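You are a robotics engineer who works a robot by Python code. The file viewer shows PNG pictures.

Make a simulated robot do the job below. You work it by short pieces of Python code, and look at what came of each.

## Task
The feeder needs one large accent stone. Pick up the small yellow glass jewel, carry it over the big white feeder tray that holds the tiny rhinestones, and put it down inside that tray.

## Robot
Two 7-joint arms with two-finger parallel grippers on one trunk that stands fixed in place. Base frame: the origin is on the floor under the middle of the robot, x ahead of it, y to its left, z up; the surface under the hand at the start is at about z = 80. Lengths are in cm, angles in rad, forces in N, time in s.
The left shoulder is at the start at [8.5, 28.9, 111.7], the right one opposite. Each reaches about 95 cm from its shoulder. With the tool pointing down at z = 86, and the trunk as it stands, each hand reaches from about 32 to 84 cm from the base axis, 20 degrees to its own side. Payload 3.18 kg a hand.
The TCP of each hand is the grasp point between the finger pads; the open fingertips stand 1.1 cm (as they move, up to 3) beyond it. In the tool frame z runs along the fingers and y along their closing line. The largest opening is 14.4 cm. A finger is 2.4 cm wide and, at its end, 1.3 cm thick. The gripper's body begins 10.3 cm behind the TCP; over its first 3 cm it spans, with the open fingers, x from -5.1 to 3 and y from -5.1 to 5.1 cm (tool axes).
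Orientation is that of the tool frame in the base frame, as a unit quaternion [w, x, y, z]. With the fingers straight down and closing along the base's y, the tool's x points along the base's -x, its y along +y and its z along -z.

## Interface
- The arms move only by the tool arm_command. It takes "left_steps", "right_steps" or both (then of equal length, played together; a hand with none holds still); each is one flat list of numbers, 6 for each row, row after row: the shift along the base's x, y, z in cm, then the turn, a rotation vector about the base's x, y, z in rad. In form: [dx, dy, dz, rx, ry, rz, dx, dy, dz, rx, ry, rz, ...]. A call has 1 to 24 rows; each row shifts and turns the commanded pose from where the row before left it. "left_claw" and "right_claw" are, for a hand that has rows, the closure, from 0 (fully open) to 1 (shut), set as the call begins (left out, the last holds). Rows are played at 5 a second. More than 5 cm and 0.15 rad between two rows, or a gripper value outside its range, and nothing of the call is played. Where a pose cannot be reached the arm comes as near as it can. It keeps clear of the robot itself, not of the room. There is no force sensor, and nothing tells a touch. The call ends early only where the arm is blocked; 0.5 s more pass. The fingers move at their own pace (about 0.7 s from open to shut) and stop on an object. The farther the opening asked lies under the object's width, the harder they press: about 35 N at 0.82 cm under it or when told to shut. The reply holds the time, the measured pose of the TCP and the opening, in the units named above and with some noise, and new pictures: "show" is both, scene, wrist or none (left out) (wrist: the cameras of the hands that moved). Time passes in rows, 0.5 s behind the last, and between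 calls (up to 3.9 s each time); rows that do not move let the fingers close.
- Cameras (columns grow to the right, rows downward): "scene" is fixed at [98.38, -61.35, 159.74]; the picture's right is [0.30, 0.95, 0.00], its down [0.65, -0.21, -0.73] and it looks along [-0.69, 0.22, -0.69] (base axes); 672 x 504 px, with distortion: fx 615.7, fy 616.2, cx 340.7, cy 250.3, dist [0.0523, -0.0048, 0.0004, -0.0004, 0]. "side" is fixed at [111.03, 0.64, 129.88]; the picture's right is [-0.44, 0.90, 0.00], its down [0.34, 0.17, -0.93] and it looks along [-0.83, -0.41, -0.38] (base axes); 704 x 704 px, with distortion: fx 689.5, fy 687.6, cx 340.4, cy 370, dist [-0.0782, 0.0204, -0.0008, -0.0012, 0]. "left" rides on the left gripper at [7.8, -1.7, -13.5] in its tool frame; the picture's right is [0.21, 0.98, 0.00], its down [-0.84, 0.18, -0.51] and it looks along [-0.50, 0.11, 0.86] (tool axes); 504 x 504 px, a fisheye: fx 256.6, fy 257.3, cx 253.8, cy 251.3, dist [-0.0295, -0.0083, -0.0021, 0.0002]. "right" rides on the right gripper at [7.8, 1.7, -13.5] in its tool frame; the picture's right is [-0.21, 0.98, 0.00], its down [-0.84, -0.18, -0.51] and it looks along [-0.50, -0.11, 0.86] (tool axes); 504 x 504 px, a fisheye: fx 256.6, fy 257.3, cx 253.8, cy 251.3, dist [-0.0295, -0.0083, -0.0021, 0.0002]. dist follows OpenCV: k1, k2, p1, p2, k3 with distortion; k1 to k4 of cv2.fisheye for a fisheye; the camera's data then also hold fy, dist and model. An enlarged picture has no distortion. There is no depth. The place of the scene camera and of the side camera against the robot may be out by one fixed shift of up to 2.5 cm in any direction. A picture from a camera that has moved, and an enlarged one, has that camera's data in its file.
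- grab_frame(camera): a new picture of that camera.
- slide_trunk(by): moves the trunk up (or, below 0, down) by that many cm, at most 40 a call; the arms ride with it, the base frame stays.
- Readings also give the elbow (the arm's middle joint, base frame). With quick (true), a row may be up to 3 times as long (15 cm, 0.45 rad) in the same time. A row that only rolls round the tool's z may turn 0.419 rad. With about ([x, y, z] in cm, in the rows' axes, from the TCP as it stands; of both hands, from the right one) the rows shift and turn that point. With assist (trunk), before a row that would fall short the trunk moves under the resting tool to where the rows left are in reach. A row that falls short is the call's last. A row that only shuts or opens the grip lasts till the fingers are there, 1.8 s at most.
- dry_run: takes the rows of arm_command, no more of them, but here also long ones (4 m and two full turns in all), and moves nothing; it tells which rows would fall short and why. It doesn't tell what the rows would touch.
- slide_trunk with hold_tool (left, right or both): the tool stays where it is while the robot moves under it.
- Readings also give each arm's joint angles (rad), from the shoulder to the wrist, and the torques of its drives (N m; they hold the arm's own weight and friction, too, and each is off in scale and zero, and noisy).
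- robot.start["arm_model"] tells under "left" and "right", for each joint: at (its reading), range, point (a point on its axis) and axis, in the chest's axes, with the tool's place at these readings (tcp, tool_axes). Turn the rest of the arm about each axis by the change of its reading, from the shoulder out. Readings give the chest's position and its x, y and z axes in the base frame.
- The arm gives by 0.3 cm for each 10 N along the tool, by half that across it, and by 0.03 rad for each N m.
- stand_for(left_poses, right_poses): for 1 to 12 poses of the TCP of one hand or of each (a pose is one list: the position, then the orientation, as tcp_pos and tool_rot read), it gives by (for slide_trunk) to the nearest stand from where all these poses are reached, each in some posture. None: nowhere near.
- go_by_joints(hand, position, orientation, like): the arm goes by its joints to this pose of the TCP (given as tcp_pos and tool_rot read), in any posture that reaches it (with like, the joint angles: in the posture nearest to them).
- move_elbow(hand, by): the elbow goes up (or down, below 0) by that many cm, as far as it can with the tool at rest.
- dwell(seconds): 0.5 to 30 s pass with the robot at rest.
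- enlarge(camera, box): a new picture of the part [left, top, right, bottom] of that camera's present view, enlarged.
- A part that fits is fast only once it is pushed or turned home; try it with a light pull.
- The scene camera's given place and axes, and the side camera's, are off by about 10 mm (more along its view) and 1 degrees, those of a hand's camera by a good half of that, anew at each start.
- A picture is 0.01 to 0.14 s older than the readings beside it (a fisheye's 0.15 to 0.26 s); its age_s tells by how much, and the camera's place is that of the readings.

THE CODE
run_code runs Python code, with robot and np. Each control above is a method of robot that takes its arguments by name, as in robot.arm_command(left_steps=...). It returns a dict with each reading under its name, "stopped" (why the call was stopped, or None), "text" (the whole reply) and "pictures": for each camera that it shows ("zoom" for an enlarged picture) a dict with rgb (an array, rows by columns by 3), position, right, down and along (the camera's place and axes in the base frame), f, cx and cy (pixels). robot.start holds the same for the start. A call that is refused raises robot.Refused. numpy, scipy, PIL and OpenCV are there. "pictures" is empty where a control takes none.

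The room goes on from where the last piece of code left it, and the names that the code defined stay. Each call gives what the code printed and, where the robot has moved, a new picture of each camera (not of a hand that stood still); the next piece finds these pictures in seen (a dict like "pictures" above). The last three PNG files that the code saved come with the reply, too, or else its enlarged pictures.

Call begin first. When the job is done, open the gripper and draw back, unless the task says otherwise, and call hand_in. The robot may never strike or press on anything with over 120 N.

Request:
begin()

```text
The code runs in /workdir/runs/start0.
time: 0.0
left_tcp_pos: [41.41, -6.12, 116.93]
left_tool_rot: [-0.001, -0.001, 1.0, -0.001]
left_grip_width: 14.4
left_joint angles: [2.372, 0.017, -1.431, 1.442, -1.731, 2.208, -2.388]
left_joint torques: [19.09, 8.35, 6.3, -3.67, -0.1, -0.1, -0.06]
left_elbow: [37.79, 26.39, 133.65]
right_tcp_pos: [40.16, -49.81, 119.33]
right_tool_rot: [0.0, 0.001, 1.0, 0.001]
right_grip_width: 14.35
right_joint angles: [0.204, 2.098, 0.473, 1.737, -1.887, 2.468, 2.585]
right_joint torques: [6.2, 10.9, 5.9, -6.5, -0.35, 0.05, 0.15]
right_elbow: [10.29, -59.45, 131.51]
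trunk travel left (down, up): [-20.0, 16.9]
chest position: [6.61, 0.07, 112.12]
chest axes: [[0.9856, 0.0002, -0.1691], [-0.0002, 1.0, 0.0], [0.1691, 0.0, 0.9856]]
at 0 s; pictures: scene, right, left, side
```

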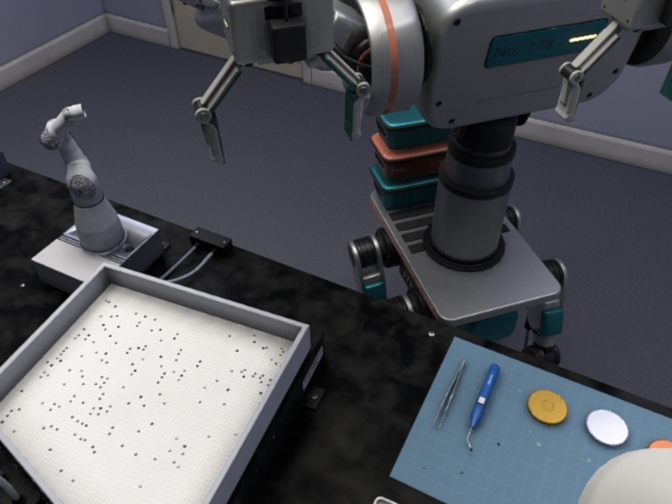

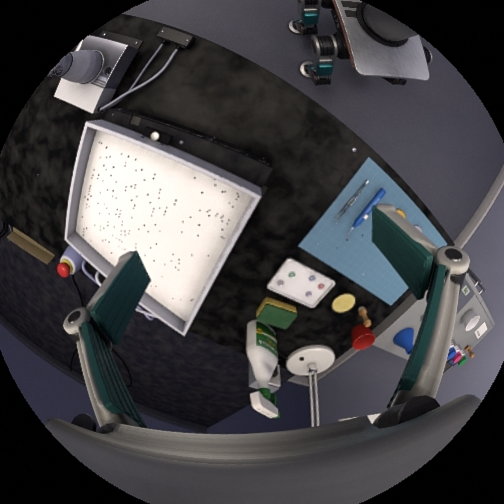

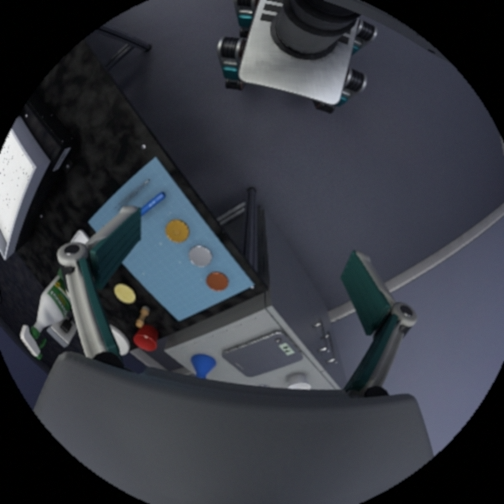

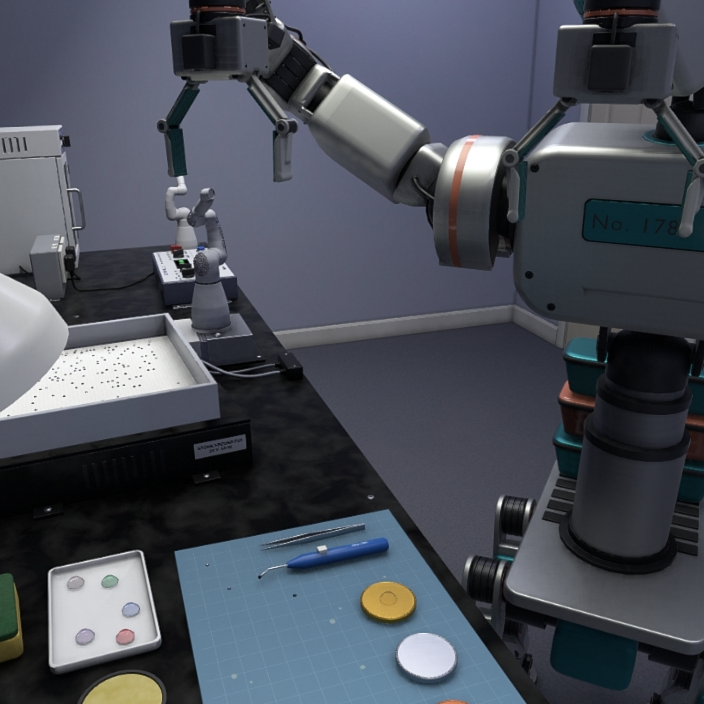

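```python
from PIL import Image
print(robot.start.keys())
for k,v in robot.start['pictures'].items():
    print(k,{a:b for a,b in v.items() if a!='rgb'})
r=robot.enlarge(camera='side',box=[20,530,200,704])
r=robot.enlarge(camera='right',box=[240,230,380,370])
r=robot.enlarge(camera='side',box=[160,480,520,704])
```

```text
dict_keys(['stopped', 'text', 'time', 'left_tcp_pos', 'left_tool_rot', 'left_grip_width', 'left_joint angles', 'left_joint torques', 'left_elbow', 'right_tcp_pos', 'right_tool_rot', 'right_grip_width', 'right_joint angles', 'right_joint torques', 'right_elbow', 'trunk travel left (down, up)', 'chest position', 'chest axes', 'pictures', 'arm_model'])
scene {'position': array([ 98.38, -61.35, 159.74]), 'right': array([0.2989, 0.9543, 0.    ]), 'down': array([ 0.6549, -0.2051, -0.7273]), 'along': array([-0.6941,  0.2174, -0.6863]), 'f': 615.7, 'cx': 340.7, 'cy': 250.3, 'fy': 616.2, 'dist': array([ 0.0523, -0.0048,  0.0004, -0.0004,  0.    ]), 'model': 'radial', 'age_s': 0.083}
right {'position': array([ 32.3 , -48.16, 132.87]), 'right': array([ 0.2101,  0.9777, -0.001 ]), 'down': array([ 0.8424, -0.1805,  0.5077]), 'along': array([ 0.4962, -0.1074, -0.8615]), 'f': 256.6, 'cx': 253.8, 'cy': 251.3, 'fy': 257.3, 'dist': array([-0.0295, -0.0083, -0.0021,  0.0002]), 'model': 'fisheye', 'age_s': 0.222}
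left {'position': array([ 33.49,  -7.67, 130.35]), 'right': array([-0.2122,  0.9772, -0.002 ]), 'down': array([0.842 , 0.184 , 0.5072]), 'along': array([ 0.496 ,  0.106 , -0.8618]), 'f': 256.6, 'cx': 253.8, 'cy': 251.3, 'fy': 257.3, 'dist': array([-0.0295, -0.0083, -0.0021,  0.0002]), 'model': 'fisheye', 'age_s': 0.208}
side {'position': array([111.03,   0.64, 129.88]), 'right': array([-0.444,  0.896,  0.   ]), 'down': array([ 0.3389,  0.1679, -0.9257]), 'along': array([-0.8295, -0.411 , -0.3783]), 'f': 689.5, 'cx': 340.4, 'cy': 370.0, 'fy': 687.6, 'dist': array([-0.0782,  0.0204, -0.0008, -0.0012,  0.    ]), 'model': 'radial', 'age_s': 0.06}
at 0 s; pictures: 002_zoom.png, 003_zoom.png, 004_zoom.png
```

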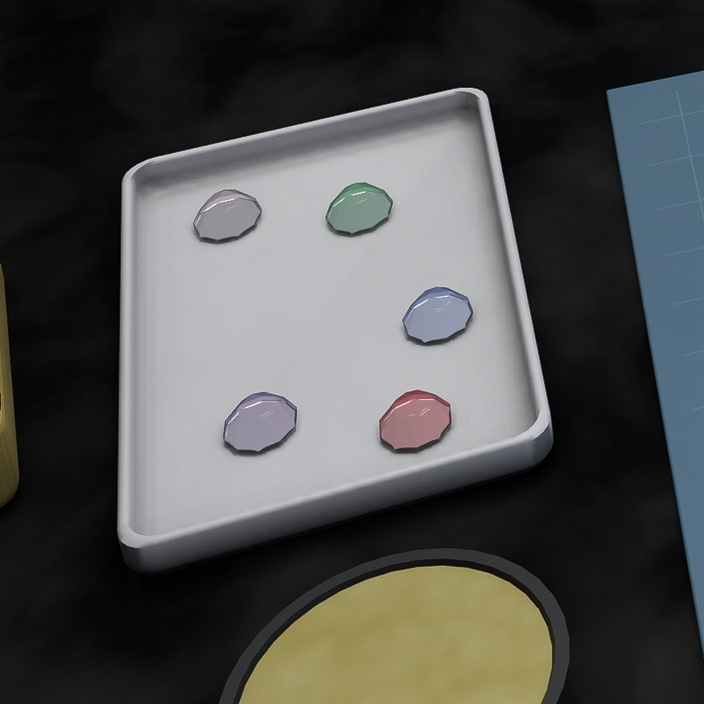

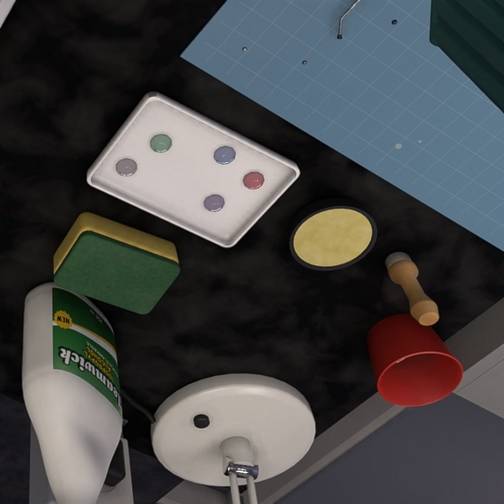

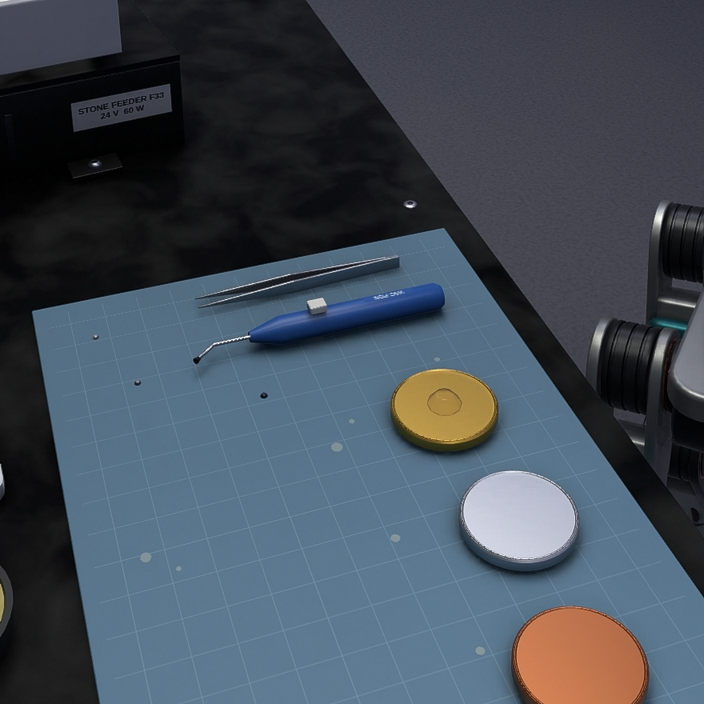

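```python
z1=robot.enlarge(camera='side',box=[348,562,428,642])['pictures']['zoom']
z2=robot.enlarge(camera='scene',box=[508,377,588,437])['pictures']['zoom']
z3=robot.enlarge(camera='left',box=[147,200,207,260])['pictures']['zoom']
for z in (z1,z2,z3): print({a:b for a,b in z.items() if a!='rgb'},z['rgb'].shape)
```

```text
{'position': array([111.03,   0.64, 129.88]), 'right': array([-0.444,  0.896,  0.   ]), 'down': array([ 0.3389,  0.1679, -0.9257]), 'along': array([-0.8295, -0.411 , -0.3783]), 'f': 5847.0, 'cx': -58.3, 'cy': -1643.8, 'age_s': 0.06} (704, 704, 3)
{'position': array([ 98.38, -61.35, 159.74]), 'right': array([0.2989, 0.9543, 0.    ]), 'down': array([ 0.6549, -0.2051, -0.7273]), 'along': array([-0.6941,  0.2174, -0.6863]), 'f': 5221.7, 'cx': -1406.2, 'cy': -1063.0, 'age_s': 0.083} (506, 672, 3)
{'position': array([ 33.49,  -7.67, 130.35]), 'right': array([-0.2122,  0.9772, -0.002 ]), 'down': array([0.842 , 0.184 , 0.5072]), 'along': array([ 0.496 ,  0.106 , -0.8618]), 'f': 1880.1, 'cx': 850.6, 'cy': 421.5, 'age_s': 0.208} (504, 504, 3)
at 0 s; pictures: 005_zoom.png, 006_zoom.png, 007_zoom.png
```

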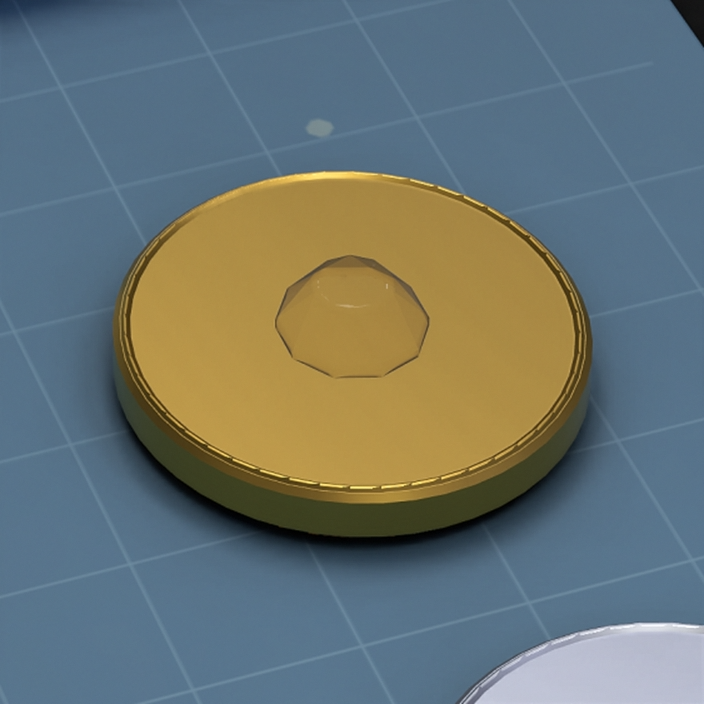

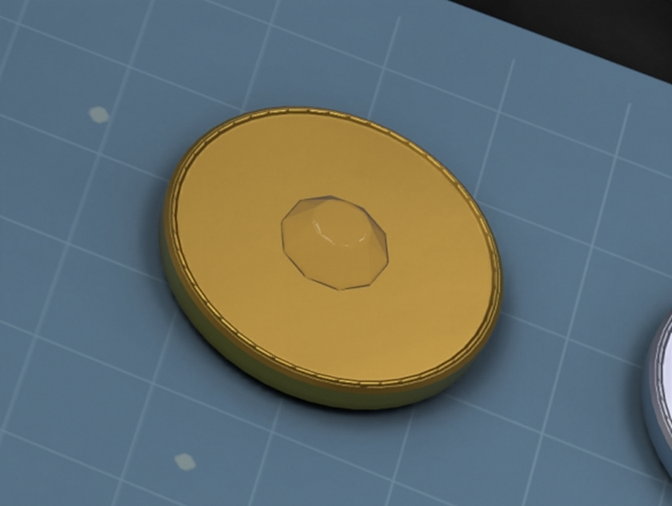

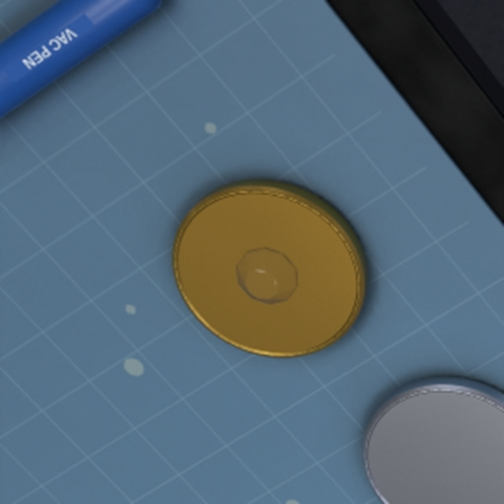

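```python
import cv2
from scipy.spatial.transform import Rotation as R
np.set_printoptions(precision=3,suppress=True)
def ray(p,u,v):
    if 'dist' in p and p.get('model') in('radial','fisheye'):
        K=np.array([[p['f'],0,p['cx']],[0,p['fy'],p['cy']],[0,0,1]])
        pt=np.array([[[u,v]]],float)
        if p['model']=='fisheye': x,y=cv2.fisheye.undistortPoints(pt,K,np.array(p['dist'],float))[0,0]
        else: x,y=cv2.undistortPoints(pt,K,np.array(p['dist'],float))[0,0]
    else:
        x=(u-p['cx'])/p['f'];y=(v-p['cy'])/p.get('fy',p['f'])
    d=x*p['right']+y*p['down']+p['along']
    return np.array(p['position'],float),d/np.linalg.norm(d)
def tri(rs):
    A=np.zeros((3,3));b=np.zeros(3)
    for o,d in rs:
        M=np.eye(3)-np.outer(d,d);A+=M;b+=M@o
    X=np.linalg.solve(A,b)
    return X,[round(float(np.linalg.norm(np.cross(X-o,d))),3) for o,d in rs]
def onz(r,z):
    o,d=r;return o+d*(z-o[2])/d[2]
def proj(p,X):
    X=np.array(X,float).reshape(-1,3)-p['position']
    c=np.stack([X@p['right'],X@p['down'],X@p['along']],1)
    if p.get('model') in('radial','fisheye'):
        K=np.array([[p['f'],0,p['cx']],[0,p['fy'],p['cy']],[0,0,1]])
        if p['model']=='fisheye': return cv2.fisheye.projectPoints(c.reshape(-1,1,3),np.zeros(3),np.zeros(3),K,np.array(p['dist'],float))[0].reshape(-1,2)
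        return cv2.projectPoints(c,np.zeros(3),np.zeros(3),K,np.array(p['dist'],float))[0].reshape(-1,2)
    return np.stack([p['f']*c[:,0]/c[:,2]+p['cx'],p['f']*c[:,1]/c[:,2]+p['cy']],1)
P0=robot.start['pictures']
print('gem',tri([ray(z1,352,326),ray(z2,335,243),ray(z3,267,275)]))
print('gem',tri([ray(z1,352,326),ray(z2,335,243)]))
print(onz(ray(z3,267,275),81))
print('mat corner',tri([ray(P0['scene'],455,337),ray(P0['side'],389,510),ray(P0['right'],369,157),ray(P0['left'],156,157)]))
print('mat corner2',tri([ray(P0['scene'],390,475),ray(P0['side'],175,551),ray(P0['right'],298,246),ray(P0['left'],89,221)]))
print('feeder c1',tri([ray(P0['scene'],309,325),ray(P0['side'],217,385),ray(P0['right'],261,191)]))
print('feeder c2',tri([ray(P0['scene'],105,263),ray(P0['side'],167,314),ray(P0['right'],87,121)]))
for uv in[(261,191),(87,121),(66,236),(185,335)]: print(onz(ray(P0['right'],*uv),92))
for k in ['right','left']:
    Image.fromarray(P0[k]['rgb']).resize((1260,1260),Image.LANCZOS).save(k+'_big.png')
print(robot.start['arm_model'])
```

```text
gem (array([ 60.071, -18.867,  82.802]), [0.376, 0.439, 0.336])
gem (array([ 60.702, -18.925,  83.512]), [0.133, 0.133])
[ 60.68  -19.267  81.   ]
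mat corner (array([ 44.355, -25.495,  81.882]), [0.213, 0.309, 0.324, 0.34])
mat corner2 (array([ 62.486, -43.739,  81.429]), [0.483, 0.641, 0.526, 0.795])
feeder c1 (array([ 44.629, -49.59 ,  94.094]), [0.499, 0.523, 0.447])
feeder c2 (array([ 23.745, -75.422,  94.229]), [0.291, 0.28, 0.242])
[ 44.802 -49.666  92.   ]
[ 23.011 -76.907  92.   ]
[ 43.128 -93.616  92.   ]
[ 75.848 -75.085  92.   ]
{'left': {'at': [2.37208, 0.01745, -1.43187, 1.44094, -1.73119, 2.20749, -2.38709], 'range': [[-1.15192, 2.96706], [-0.40143, 2.56563], [-2.56563, 2.56563], [0.03491, 2.51327], [-2.86234, 2.86234], [-2.86234, 2.86234], [-3.00197, 3.00197]], 'point': [[2.0, 21.56, 0.0], [2.0, 28.86, 0.0], [9.6, 29.05, 7.84], [27.05, 26.39, 26.48], [29.28, 16.31, 30.82], [29.36, -6.07, 35.41], [30.28, -6.08, 29.99]], 'axis': [[0.0, -1.0, 0.0], [-0.7182, 0.0, 0.6958], [-0.6957, -0.0174, -0.7181], [0.713, -0.1385, -0.6874], [-0.0033, 0.9796, -0.2008], [0.4991, 0.6335, 0.5913], [-0.1679, 0.0018, 0.9858]], 'slides': [False, False, False, False, False, False, False], 'tcp': [33.57, -6.11, 10.67], 'tool_axes': [[-0.9858, -0.0028, -0.1679], [-0.0025, 1.0, -0.0022], [0.1679, -0.0018, -0.9858]]}, 'right': {'at': [0.20473, 2.09841, 0.47281, 1.73573, -1.88635, 2.46842, 2.58431], 'range': [[-1.15192, 2.96706], [-0.40143, 2.56563], [-2.56563, 2.56563], [0.03491, 2.51327], [-2.86234, 2.86234], [-2.86234, 2.86234], [-3.00197, 3.00197]], 'point': [[2.0, -21.56, 0.0], [2.0, -28.86, 0.0], [0.88, -38.29, 5.38], [0.75, -59.59, 19.71], [9.42, -58.18, 26.66], [27.65, -49.77, 37.57], [28.58, -49.77, 32.15]], 'axis': [[0.0, -1.0, 0.0], [-0.9791, 0.0, -0.2033], [-0.1023, -0.864, 0.493], [-0.6023, 0.4482, 0.6605], [0.7977, 0.3681, 0.4776], [0.5369, 0.7342, -0.4154], [0.1688, 0.0001, -0.9857]], 'slides': [False, False, False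, False, False, False, False], 'tcp': [31.88, -49.77, 12.83], 'tool_axes': [[-0.9857, 0.0016, -0.1688], [0.0015, 1.0, 0.0004], [0.1688, 0.0001, -0.9857]]}}
at 0 s; pictures: right_big.png, left_big.png
```

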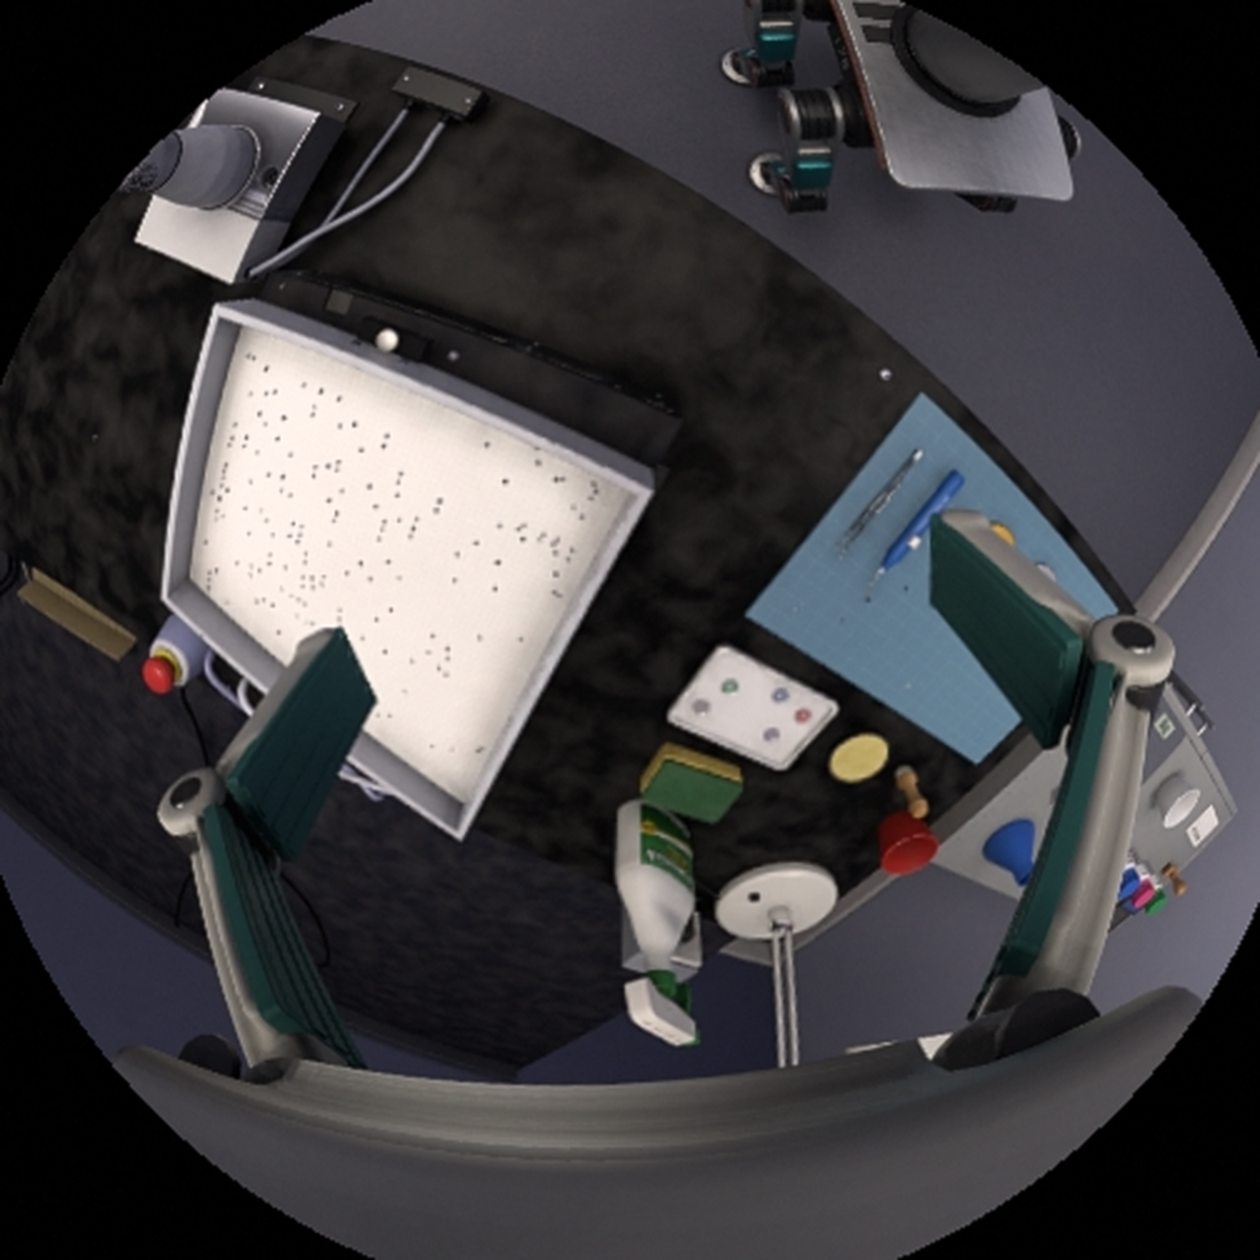

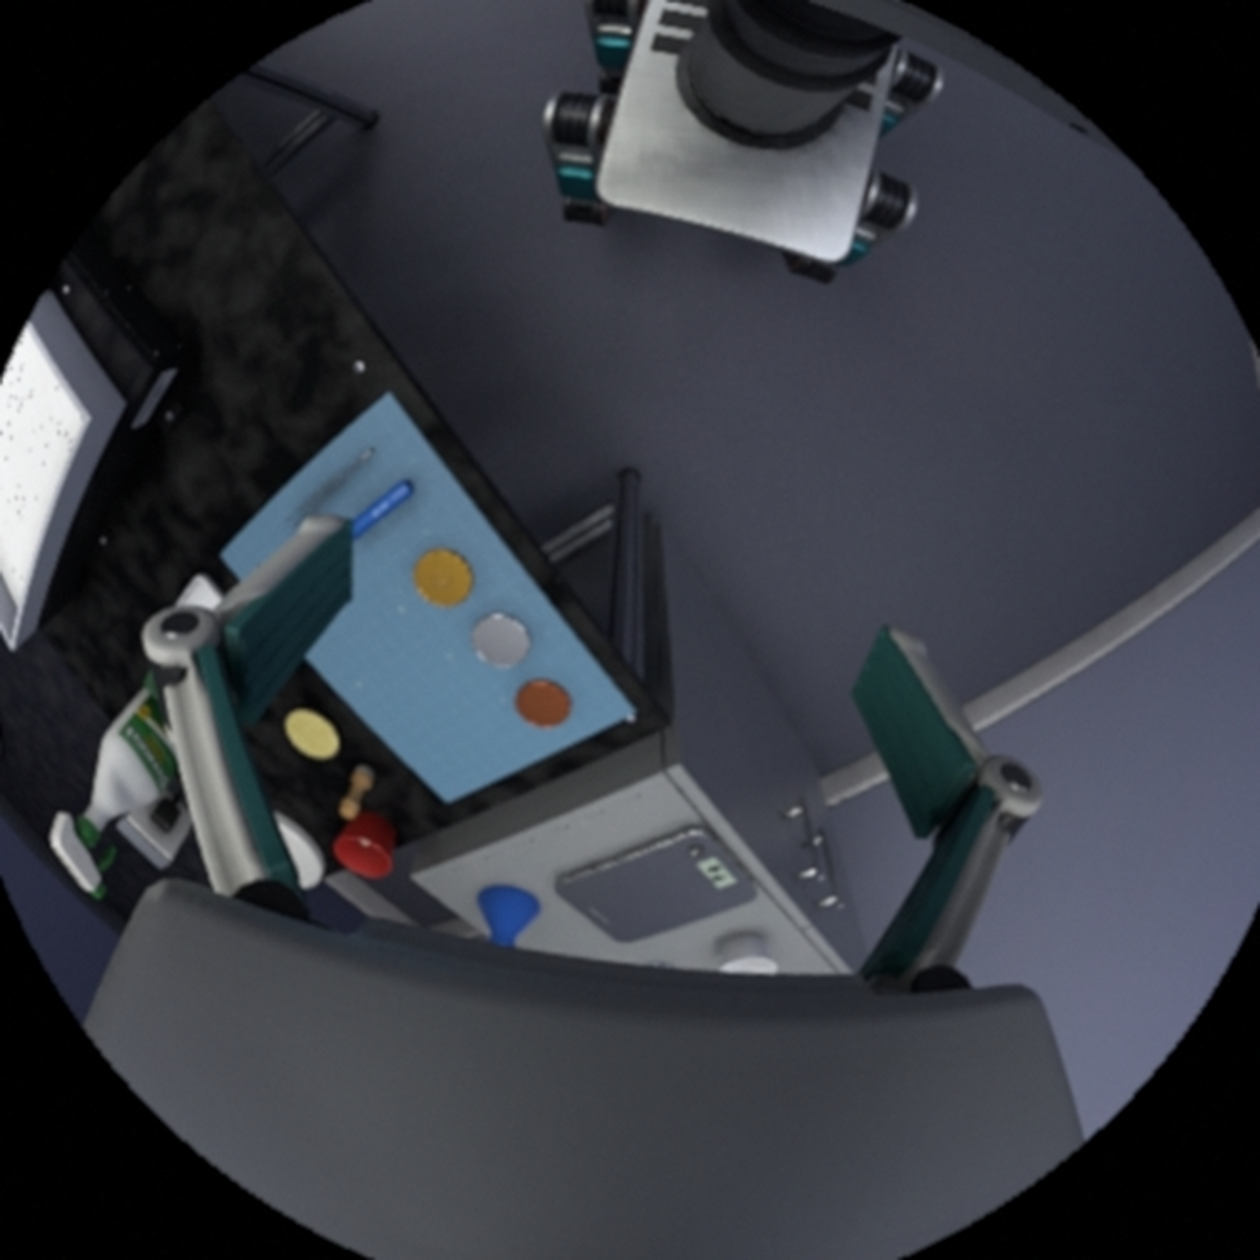

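```python
state=dict(robot.start)
def q2R(q): return R.from_quat([q[1],q[2],q[3],q[0]])
def R2q(r):
    q=r.as_quat();return [q[3],q[0],q[1],q[2]]
DOWN=R.from_matrix(np.diag([-1.,1,-1]))
def ori(yaw): return R.from_euler('z',yaw,degrees=True)*DOWN
cmd={h:[np.array(state[h+'_tcp_pos'],float),q2R(state[h+'_tool_rot'])] for h in('left','right')}
def rows(h,pos,rot=None,step=3.0,rstep=0.1,start=None):
    p0,r0=start or cmd[h]
    rot=r0 if rot is None else rot
    d=np.array(pos,float)-p0; rv=(rot*r0.inv()).as_rotvec()
    n=int(max(1,np.ceil(np.linalg.norm(d)/step),np.ceil(np.linalg.norm(rv)/rstep)))
    return [list(d/n)+list(rv/n)]*n,rot
def rep(r,h):
    print(h,r[h+'_tcp_pos'],r[h+'_tool_rot'],'w',r[h+'_grip_width'],'elbow',r[h+'_elbow'],'stopped',r['stopped'],'t',r['time'])
def move(h,pos,rot=None,claw=None,step=3.0,rstep=0.1,pad=0,show=None):
    global state
    rs,rot=rows(h,pos,rot,step,rstep); rs=rs+[[0]*6]*pad
    while rs:
        part,rs=rs[:24],rs[24:]
        kw={h+'_steps':[float(x) for row in part for x in row]}
        if claw is not None: kw[h+'_claw']=float(claw)
        if show and not rs: kw['show']=show
        r=robot.arm_command(**kw); state=r
        if r['stopped']:
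            print(r['text']); cmd[h]=[np.array(r[h+'_tcp_pos'],float),q2R(r[h+'_tool_rot'])]; return r
    cmd[h]=[np.array(pos,float),rot]
    rep(r,h); return r
def dry(h,pts):
    st=cmd[h];out=[]
    for pos,rot in pts:
        rs,rot=rows(h,pos,rot,1000,10,start=st); out+=rs; st=[np.array(pos,float),rot]
    r=robot.dry_run(**{h+'_steps':[float(x) for row in out for x in row]}); print(r['text']); return r
r=move('left',[41,22,117],ori(0))
print(r['text'])
dry('right',[([58,-20,105],ori(3)),([60.5,-19,84],ori(3)),([60.5,-19,104],ori(3)),([48,-66,104],ori(3)),([48,-66,91],ori(3))])
```

```text
left [41.16, 22.03, 116.9] [-0.001, -0.001, 1.0, -0.003] w 14.4 elbow [29.96, 51.94, 130.52] stopped None t 2.6
time: 2.6
left_tcp_pos: [41.16, 22.03, 116.9]
left_tool_rot: [-0.001, -0.001, 1.0, -0.003]
left_grip_width: 14.4
left_joint angles: [2.471, 0.764, -1.548, 1.932, -1.738, 2.344, -2.735]
left_joint torques: [16.61, -6.2, 5.57, -4.45, -0.16, 0.07, -0.07]
left_elbow: [29.96, 51.94, 130.52]
right_tcp_pos: [40.18, -49.83, 119.3]
right_tool_rot: [0.0, 0.001, 1.0, 0.001]
right_grip_width: 14.35
right_joint angles: [0.204, 2.098, 0.473, 1.735, -1.885, 2.468, 2.585]
right_joint torques: [6.05, 11.4, 5.99, -6.26, -0.38, 0.08, 0.15]
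right_elbow: [10.58, -59.62, 131.37]
left joints allow a turn about the tool's z of: [0.175, -5.934]
trunk travel left (down, up): [-20.0, 16.9]
chest position: [6.63, 0.05, 112.12]
chest axes: [[0.9856, 0.0001, -0.1694], [-0.0001, 1.0, 0.0002], [0.1694, -0.0002, 0.9856]]
right hand would fall short: row 1, 2, 3, 4 (row 1: joint 1, 7 at its end (1 is at the shoulder); short by 10.5 cm and 0.017 rad; another posture of the arm reaches the last pose; with assist the robot looks for a place from which the rows are in reach)
at 3 s; pictures: scene, left, side
```

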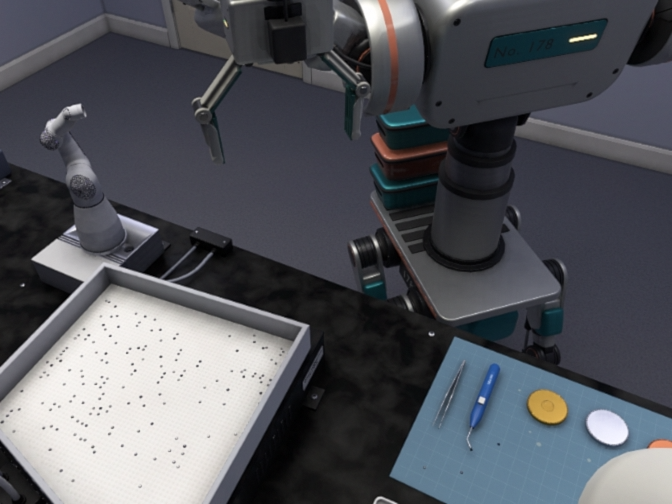

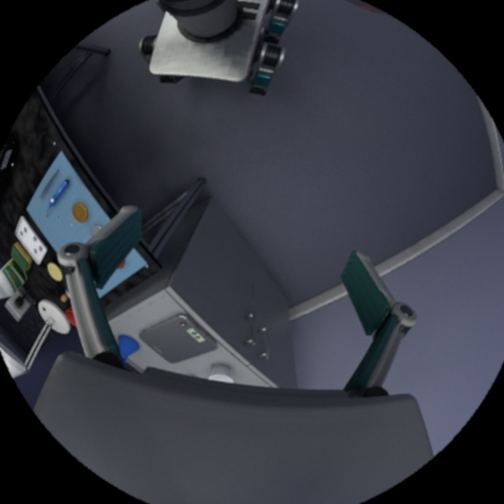

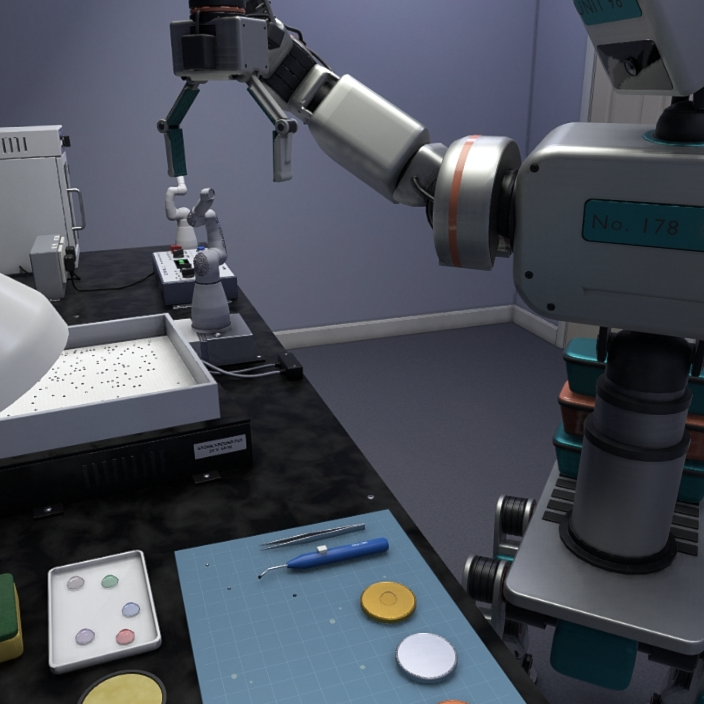

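```python
from scipy.optimize import least_squares
AM=robot.start['arm_model']
def fk(h,q,st=None):
    st=st or state
    m=AM[h];Rm=np.eye(3);t=np.zeros(3);pts=[]
    for i in range(7):
        a=np.array(m['axis'][i]);p=np.array(m['point'][i])
        pts.append(Rm@p+t)
        Ri=R.from_rotvec(a/np.linalg.norm(a)*(q[i]-m['at'][i])).as_matrix()
        t=Rm@(p-Ri@p)+t;Rm=Rm@Ri
    C=np.array(st['chest axes']).T;c=np.array(st['chest position'])
    return C@(Rm@np.array(m['tcp'])+t)+c, C@Rm@np.array(m['tool_axes']).T, [C@p+c for p in pts]
print(fk('right',state['right_joint angles'])[:2])
def ik(h,pos,rot,q0,w=0.02):
    lo,hi=np.array(AM[h]['range']).T
    def f(q):
        p,M,_=fk(h,q)
        return np.r_[(p-pos),30*(R.from_matrix(M)*rot.inv()).as_rotvec(),w*(q-q0)]
    s=least_squares(f,np.clip(q0,lo+1e-3,hi-1e-3),bounds=(lo,hi))
    return s.x,np.linalg.norm(s.fun[:6]),np.min(np.minimum(s.x-lo,hi-s.x))
rng=np.random.default_rng(0);lo,hi=np.array(AM['right']['range']).T
for yaw in (3,39,-33):
    print('yaw',yaw);sol=[]
    for k in range(25):
        q,e,mg=ik('right',np.array([60.5,-19,84]),ori(yaw),rng.uniform(lo,hi))
        if e<0.1 and mg>0.1: sol.append((q,mg))
    for q,mg in sorted(sol,key=lambda s:s[0][0]): print(q,round(mg,2),fk('right',q)[2][3])
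for yaw in (39,-33,-69):
    dry('right',[([58,-20,105],ori(yaw)),([60.5,-19,84],ori(yaw)),([60.5,-19,104],ori(yaw)),([48,-66,104],ori(yaw)),([48,-66,91],ori(yaw))])
```

```text
(array([ 40.24 , -49.706, 119.342]), array([[-1.   ,  0.002, -0.001],
       [ 0.002,  1.   ,  0.002],
       [ 0.001,  0.002, -1.   ]]))
yaw 3
[ 1.455  0.55  -1.237  1.618  2.104 -2.192  1.724] 0.67 [ 40.136 -45.327 103.561]
[ 1.653  0.583 -1.519  1.618  2.118 -1.921  1.601] 0.74 [ 40.595 -46.245 109.096]
[ 1.782  0.579 -1.702  1.618 -2.085  1.76  -2.703] 0.3 [ 40.756 -46.13  112.683]
yaw 39
[ 1.431  0.543 -1.201  1.618  2.105 -2.23   1.113] 0.63 [ 40.059 -45.11  102.864]
[ 1.54   0.571 -1.359  1.618 -2.435  2.069  2.781] 0.22 [ 40.367 -45.897 105.974]
[ 1.795  0.577 -1.72   1.618  2.148 -1.744  0.891] 0.71 [ 40.769 -46.083 113.051]
[ 2.187  0.411 -2.309  1.618  2.355 -1.235  0.592] 0.26 [ 40.451 -41.241 124.652]
yaw -33
[ 1.342  0.507 -1.07   1.618  2.119 -2.381  2.442] 0.48 [ 39.73  -44.093 100.282]
[ 1.486  0.559 -1.281  1.618  2.104 -2.146  2.331] 0.67 [ 40.224 -45.57  104.439]
[ 1.556  0.574 -1.382  1.618  2.107 -2.047  2.286] 0.72 [ 40.403 -45.976 106.418]
[ 1.576  0.577 -1.411  1.618  2.108 -2.02   2.274] 0.73 [ 40.448 -46.059 106.981]
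[ 1.786  0.579 -1.707  1.618  2.145 -1.755  2.153] 0.72 [ 40.759 -46.119 112.795]
[ 2.106  0.469 -2.178  1.618  2.286 -1.349  1.931] 0.39 [ 40.647 -42.99  122.106]
right hand would fall short: row 2, 3 (row 2: joint 1, 2, 7 at its end (1 is at the shoulder); short by 5.3 cm and 0.0 rad; another posture of the arm reaches the last pose; with assist the robot looks for a place from which the rows are in reach)
right hand would fall short: row 1, 2, 3, 4, 5 (row 1: joint 6, 7 at its end (1 is at the shoulder); short by 21.3 cm and 0.314 rad; another posture of the arm reaches the last pose; with assist the robot looks for a place from which the rows are in reach)
right hand would fall short: row 1, 2, 3, 4, 5 (row 1: joint 6, 7 at its end (1 is at the shoulder); short by 26.5 cm and 0.855 rad; another posture of the arm reaches the last pose; with assist the robot looks for a place from which the rows are in reach)
at 3 s; pictures: scene, side
```

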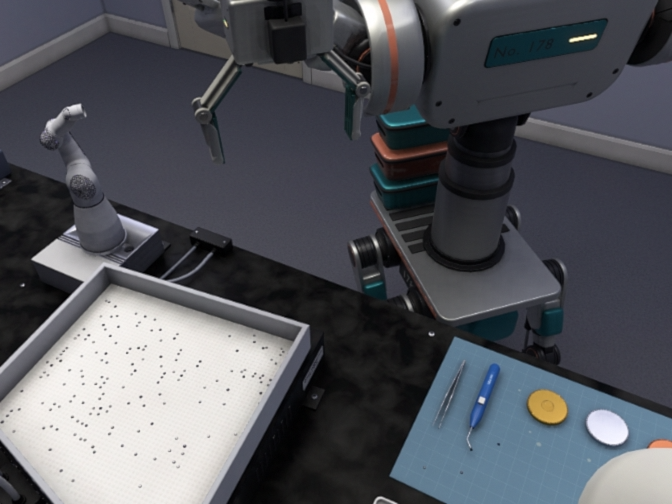

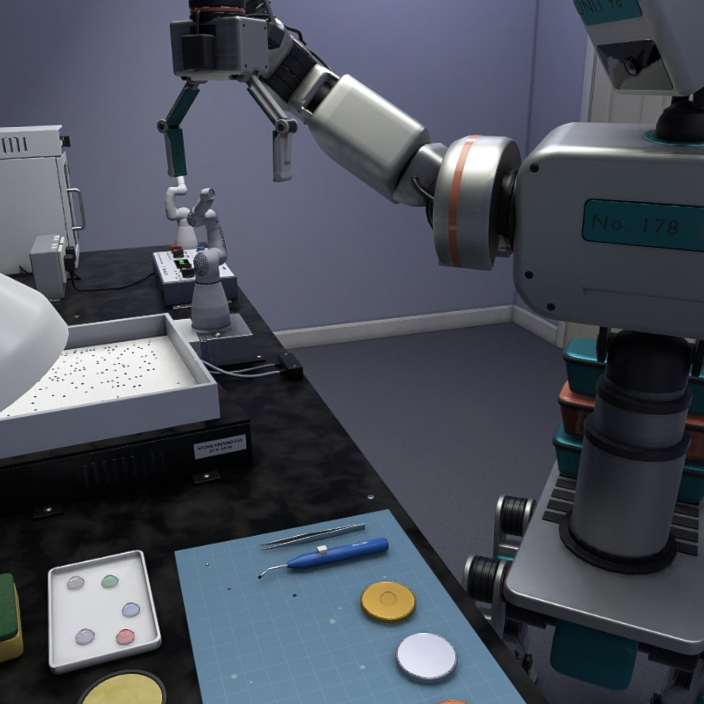

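```python
for yaw in (3,39):
    q=np.array([1.85,0.579,-1.8,1.618,2.15,-1.7,1.5-np.radians(yaw)])
    for p in [(60.5,-19,84),(60.5,-19,104),(48,-66,104),(48,-66,91),(48,-66,110),(45,-40,118),(42,-45,119)]:
        q,e,mg=ik('right',np.array(p),ori(yaw),q);print(yaw,p,q,round(e,2),round(mg,2),fk('right',q)[2][3])
q0=np.array(state['right_joint angles'])
qt,e,mg=ik('right',np.array([45,-40,118]),ori(20),np.array([2.2,0.7,-1.6,1.9,1.9,-2.0,1.3]));print(qt,e,mg)
for s in np.linspace(0,1,11):
    p,M,pts=fk('right',q0+(qt-q0)*s);print(round(s,1),p,M[:,2],'el',pts[3],'wr',pts[5])
```

```text
3 (60.5, -19, 84) [ 1.848  0.569 -1.796  1.618  2.163 -1.679  1.488] 0.0 0.7 [ 40.8   -45.85  114.533]
3 (60.5, -19, 104) [ 2.205  0.523 -1.785  1.497  2.624 -1.993  1.547] 0.0 0.24 [ 38.461 -44.357 125.968]
3 (48, -66, 104) [ 2.317  1.395 -1.764  1.435  2.647 -2.556  1.016] 0.0 0.21 [ 16.807 -64.109 116.37 ]
3 (48, -66, 91) [ 2.121  1.491 -1.864  1.553  2.28  -2.036  0.688] 0.0 0.58 [ 14.41  -64.851 113.109]
3 (48, -66, 110) [ 2.685  1.286 -2.118  1.329  2.805 -2.627  1.037] 0.0 0.06 [ 17.419 -62.997 121.154]
3 (45, -40, 118) [ 2.967  1.013 -2.287  1.874  2.862 -2.132  1.374] 4.7 0.0 [ 17.728 -58.445 131.088]
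3 (42, -45, 119) [ 2.967  1.147 -2.234  1.882  2.862 -2.294  1.422] 6.87 0.0 [ 16.24  -60.974 127.321]
39 (60.5, -19, 84) [ 1.848  0.569 -1.796  1.618  2.163 -1.679  0.859] 0.0 0.7 [ 40.801 -45.848 114.534]
39 (60.5, -19, 104) [ 2.205  0.523 -1.785  1.497  2.624 -1.993  0.919] 0.0 0.24 [ 38.461 -44.355 125.969]
39 (48, -66, 104) [ 2.317  1.395 -1.764  1.436  2.647 -2.556  0.388] 0.0 0.21 [ 16.804 -64.11  116.369]
39 (48, -66, 91) [ 2.121  1.491 -1.864  1.554  2.28  -2.036  0.06 ] 0.0 0.58 [ 14.407 -64.851 113.108]
39 (48, -66, 110) [ 2.685  1.287 -2.118  1.33   2.805 -2.627  0.409] 0.0 0.06 [ 17.416 -62.998 121.153]
39 (45, -40, 118) [ 2.967  1.013 -2.287  1.874  2.862 -2.132  0.746] 4.7 0.0 [ 17.728 -58.445 131.088]
39 (42, -45, 119) [ 2.967  1.147 -2.234  1.882  2.862 -2.294  0.794] 6.87 0.0 [ 16.239 -60.974 127.321]
[ 2.967  1.013 -2.287  1.874  2.862 -2.132  1.077] 4.699249298000223 4.440892098500626e-16
0.0 [ 40.24  -49.706 119.342] [-0.001  0.002 -1.   ] el [ 10.729 -59.552 131.394] wr [ 40.273 -49.755 144.442]
0.1 [ 42.44  -47.374 119.323] [ 0.226  0.364 -0.904] el [  6.841 -61.817 127.327] wr [ 36.767 -56.511 142.003]
0.2 [ 46.112 -43.365 124.328] [ 0.442  0.709 -0.549] el [  5.185 -63.546 122.549] wr [ 35.032 -61.167 138.125]
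0.3 [ 49.725 -42.622 133.416] [ 0.567  0.823 -0.023] el [  5.784 -64.687 118.042] wr [ 35.487 -63.283 134.007]
0.4 [ 54.011 -46.57  141.041] [0.646 0.646 0.406] el [  8.255 -65.22  114.707] wr [ 37.785 -62.794 130.869]
0.5 [ 60.434 -50.939 142.519] [0.774 0.362 0.52 ] el [ 11.888 -65.163 113.2  ] wr [ 40.999 -60.016 129.486]
0.6 [ 67.372 -50.434 137.606] [0.93  0.205 0.304] el [ 15.778 -64.569 113.826] wr [ 44.024 -55.59  129.972]
0.7 [ 70.336 -44.829 129.131] [ 0.969  0.221 -0.109] el [ 18.988 -63.513 116.497] wr [ 46.013 -50.385 131.873]
0.8 [ 66.537 -38.982 120.65 ] [ 0.794  0.254 -0.552] el [ 20.709 -62.083 120.766] wr [ 46.605 -45.36  134.508]
0.9 [ 57.442 -37.306 115.445] [ 0.462  0.164 -0.872] el [ 20.373 -60.368 125.919] wr [ 45.866 -41.422 137.333]
1.0 [ 46.716 -39.929 115.2  ] [ 0.109 -0.026 -0.994] el [ 17.728 -58.445 131.088] wr [ 43.992 -39.28  140.144]
at 3 s; pictures: none, as the robot has not moved
```

```python
r=robot.slide_trunk(by=12);state=r;print(r['text'])
for h in('left','right'): cmd[h]=[np.array(state[h+'_tcp_pos'],float),q2R(state[h+'_tool_rot'])]
yaw=20
q=np.array([1.85,0.579,-1.8,1.618,2.15,-1.7,1.5-np.radians(yaw)])
for p in [(60.5,-19,84),(60.5,-19,104),(48,-66,104),(48,-66,91),(48,-66,110),(45,-35,116)]:
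    q,e,mg=ik('right',np.array(p),ori(yaw),q);print(yaw,p,q,round(e,2),round(mg,2),fk('right',q)[2][3])
q0=np.array(state['right_joint angles']);qt=q
for s in np.linspace(0,1,11):
    p,M,pts=fk('right',q0+(qt-q0)*s);print(round(s,1),p,M[:,2],'el',pts[3],'wr',pts[5])
```

```text
time: 4.7
left_tcp_pos: [40.96, 22.11, 128.99]
left_tool_rot: [0.0, -0.001, 1.0, -0.002]
left_grip_width: 14.4
left_joint angles: [2.335, 0.73, -1.658, 1.845, -1.728, 2.279, -2.793]
left_joint torques: [17.5, -5.46, 6.27, -4.39, -0.07, 0.01, -0.08]
left_elbow: [26.47, 50.51, 144.1]
right_tcp_pos: [40.2, -49.82, 131.15]
right_tool_rot: [0.0, 0.001, 1.0, 0.0]
right_grip_width: 14.35
right_joint angles: [0.051, 2.426, 0.117, 1.653, -1.367, 2.0, 2.621]
right_joint torques: [7.13, 9.46, 5.41, -8.62, -0.34, 0.05, 0.21]
right_elbow: [6.93, -52.53, 151.82]
trunk travel left (down, up): [-32.0, 4.9]
chest position: [3.02, 0.04, 124.14]
chest axes: [[1.0, 0.0, -0.0029], [0.0, 1.0, 0.0], [0.0029, 0.0, 1.0]]
20 (60.5, -19, 84) [ 1.481  0.46  -1.853  1.364  1.978 -1.469  0.993] 0.0 0.71 [ 38.732 -42.304 120.122]
20 (60.5, -19, 104) [ 1.829  0.499 -1.829  1.45   2.358 -1.769  1.109] 0.0 0.5 [ 37.545 -43.58  131.796]
20 (48, -66, 104) [ 1.868  1.388 -1.787  1.427  2.289 -2.027  0.362] 0.0 0.57 [ 14.432 -64.051 126.282]
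20 (48, -66, 91) [ 1.634  1.371 -1.872  1.41   2.095 -1.592  0.155] 0.0 0.69 [ 15.22  -63.895 123.819]
20 (48, -66, 110) [ 2.021  1.354 -1.818  1.386  2.418 -2.22   0.466] 0.0 0.44 [ 15.07  -63.715 128.101]
20 (45, -35, 116) [ 2.257  1.05  -1.921  1.974  2.667 -2.066  1.234] 0.0 0.19 [ 21.707 -58.94  136.331]
0.0 [ 40.131 -49.742 131.318] [ 0.    -0.002 -1.   ] el [  6.788 -52.424 151.957] wr [ 40.129 -49.683 156.417]
0.1 [ 43.302 -48.904 132.28 ] [ 0.337  0.354 -0.872] el [  1.722 -56.418 147.838] wr [ 34.842 -57.79  154.176]
0.2 [ 47.525 -48.981 137.077] [ 0.643  0.58  -0.501] el [ -1.361 -59.753 142.486] wr [ 31.4   -63.527 149.661]
0.3 [ 51.31  -52.635 142.806] [ 0.83   0.555 -0.053] el [ -2.178 -62.345 136.73 ] wr [ 30.473 -66.562 144.154]
0.4 [ 55.027 -58.642 144.749] [0.918 0.326 0.228] el [ -0.777 -64.139 131.436] wr [ 31.994 -66.822 139.044]
0.5 [ 59.674 -62.353 140.796] [0.973 0.086 0.214] el [  2.478 -65.115 127.388] wr [ 35.249 -64.509 135.434]
0.6 [ 64.235 -59.741 132.891] [ 0.999  0.013 -0.039] el [  6.968 -65.283 125.168] wr [ 39.157 -60.067 133.871]
0.7 [ 65.603 -51.231 124.604] [ 0.916  0.116 -0.385] el [ 11.914 -64.68  125.086] wr [ 42.627 -54.134 134.28 ]
0.8 [ 61.658 -41.501 118.419] [ 0.669  0.238 -0.705] el [ 16.494 -63.369 127.148] wr [ 44.881 -47.465 136.109]
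0.9 [ 53.642 -35.556 115.411] [ 0.32   0.211 -0.924] el [ 19.956 -61.427 131.07 ] wr [ 45.621 -40.843 138.599]
1.0 [ 45. -35. 116.] [ 0. -0. -1.] el [ 21.707 -58.94  136.331] wr [ 45.007 -34.993 141.099]
at 5 s; pictures: scene, right, left, side
```

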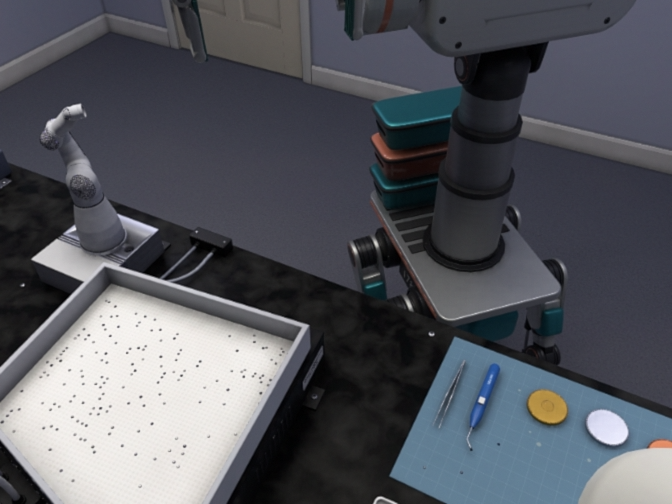

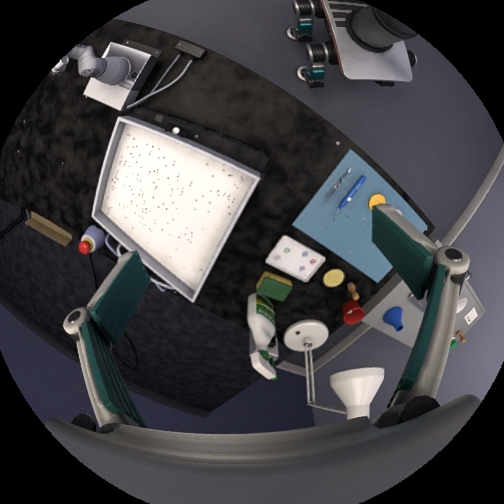

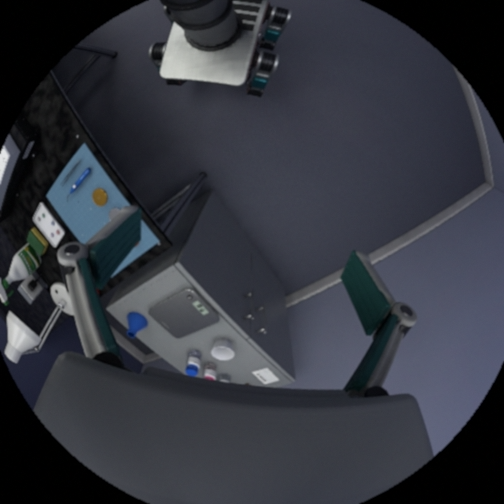

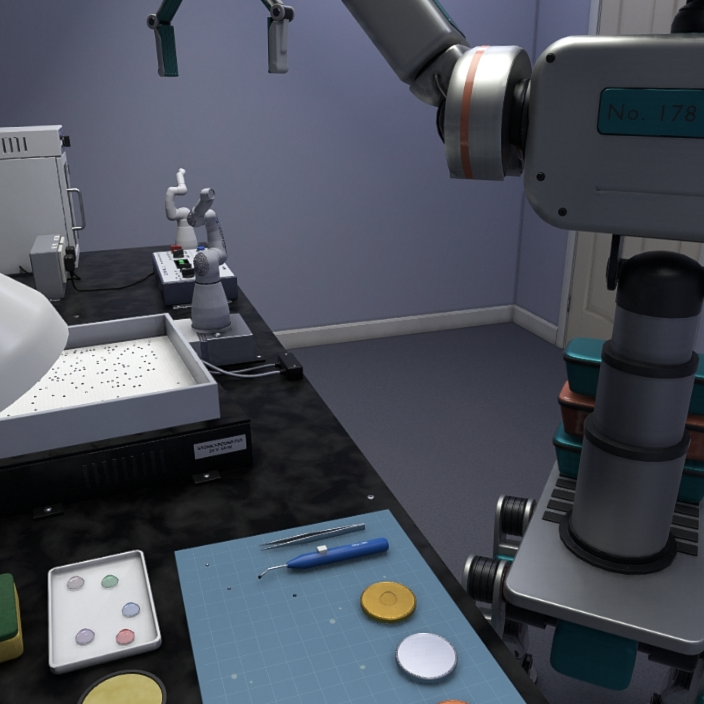

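```python
P1={k:v for k,v in seen.items()}
print('lamp',onz(ray(P1['right'],357,385),116), tri([ray(P1['right'],357,385),ray(P1['left'],19,332)]))
qt,e,mg=ik('right',np.array([43,-33,115]),ori(20),qt);print(qt,e,mg)
try:
    r=robot.go_by_joints(hand='right',position=[43,-33,115],orientation=[float(x) for x in R2q(ori(20))],like=[float(x) for x in qt]);state=r;print(r['text'])
    cmd['right']=[np.array([43,-33,115.]),ori(20)]
except robot.Refused as ex: print(ex)
```

```text
lamp [ 91.392 -34.73  116.   ] (array([ 88.066, -35.419, 116.856]), [0.687, 0.687])
[ 2.258  1.049 -1.918  2.062  2.651 -2.018  1.291] 2.6268725593277123e-06 0.21139070857795783
time: 12.4
left_tcp_pos: [40.99, 22.04, 128.99]
left_tool_rot: [0.0, -0.001, 1.0, -0.002]
left_grip_width: 14.4
left_joint angles: [2.335, 0.731, -1.66, 1.848, -1.724, 2.274, -2.787]
left_joint torques: [17.27, -6.07, 5.49, -3.99, -0.1, -0.1, 0.03]
left_elbow: [26.43, 50.65, 144.29]
right_tcp_pos: [42.97, -33.05, 114.99]
right_tool_rot: [0.0, -0.176, 0.984, 0.001]
right_grip_width: 14.38
right_joint angles: [2.234, 1.052, -1.894, 2.063, 2.649, -2.028, 1.299]
right_joint torques: [11.34, -6.59, 6.59, -5.13, -0.23, -0.07, 0.15]
right_elbow: [21.55, -59.0, 136.3]
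trunk travel left (down, up): [-32.0, 4.9]
chest position: [3.05, -0.01, 124.24]
chest axes: [[1.0, 0.0, -0.0021], [0.0, 1.0, -0.0001], [0.0021, 0.0001, 1.0]]
at 12 s; pictures: scene, right, side
```

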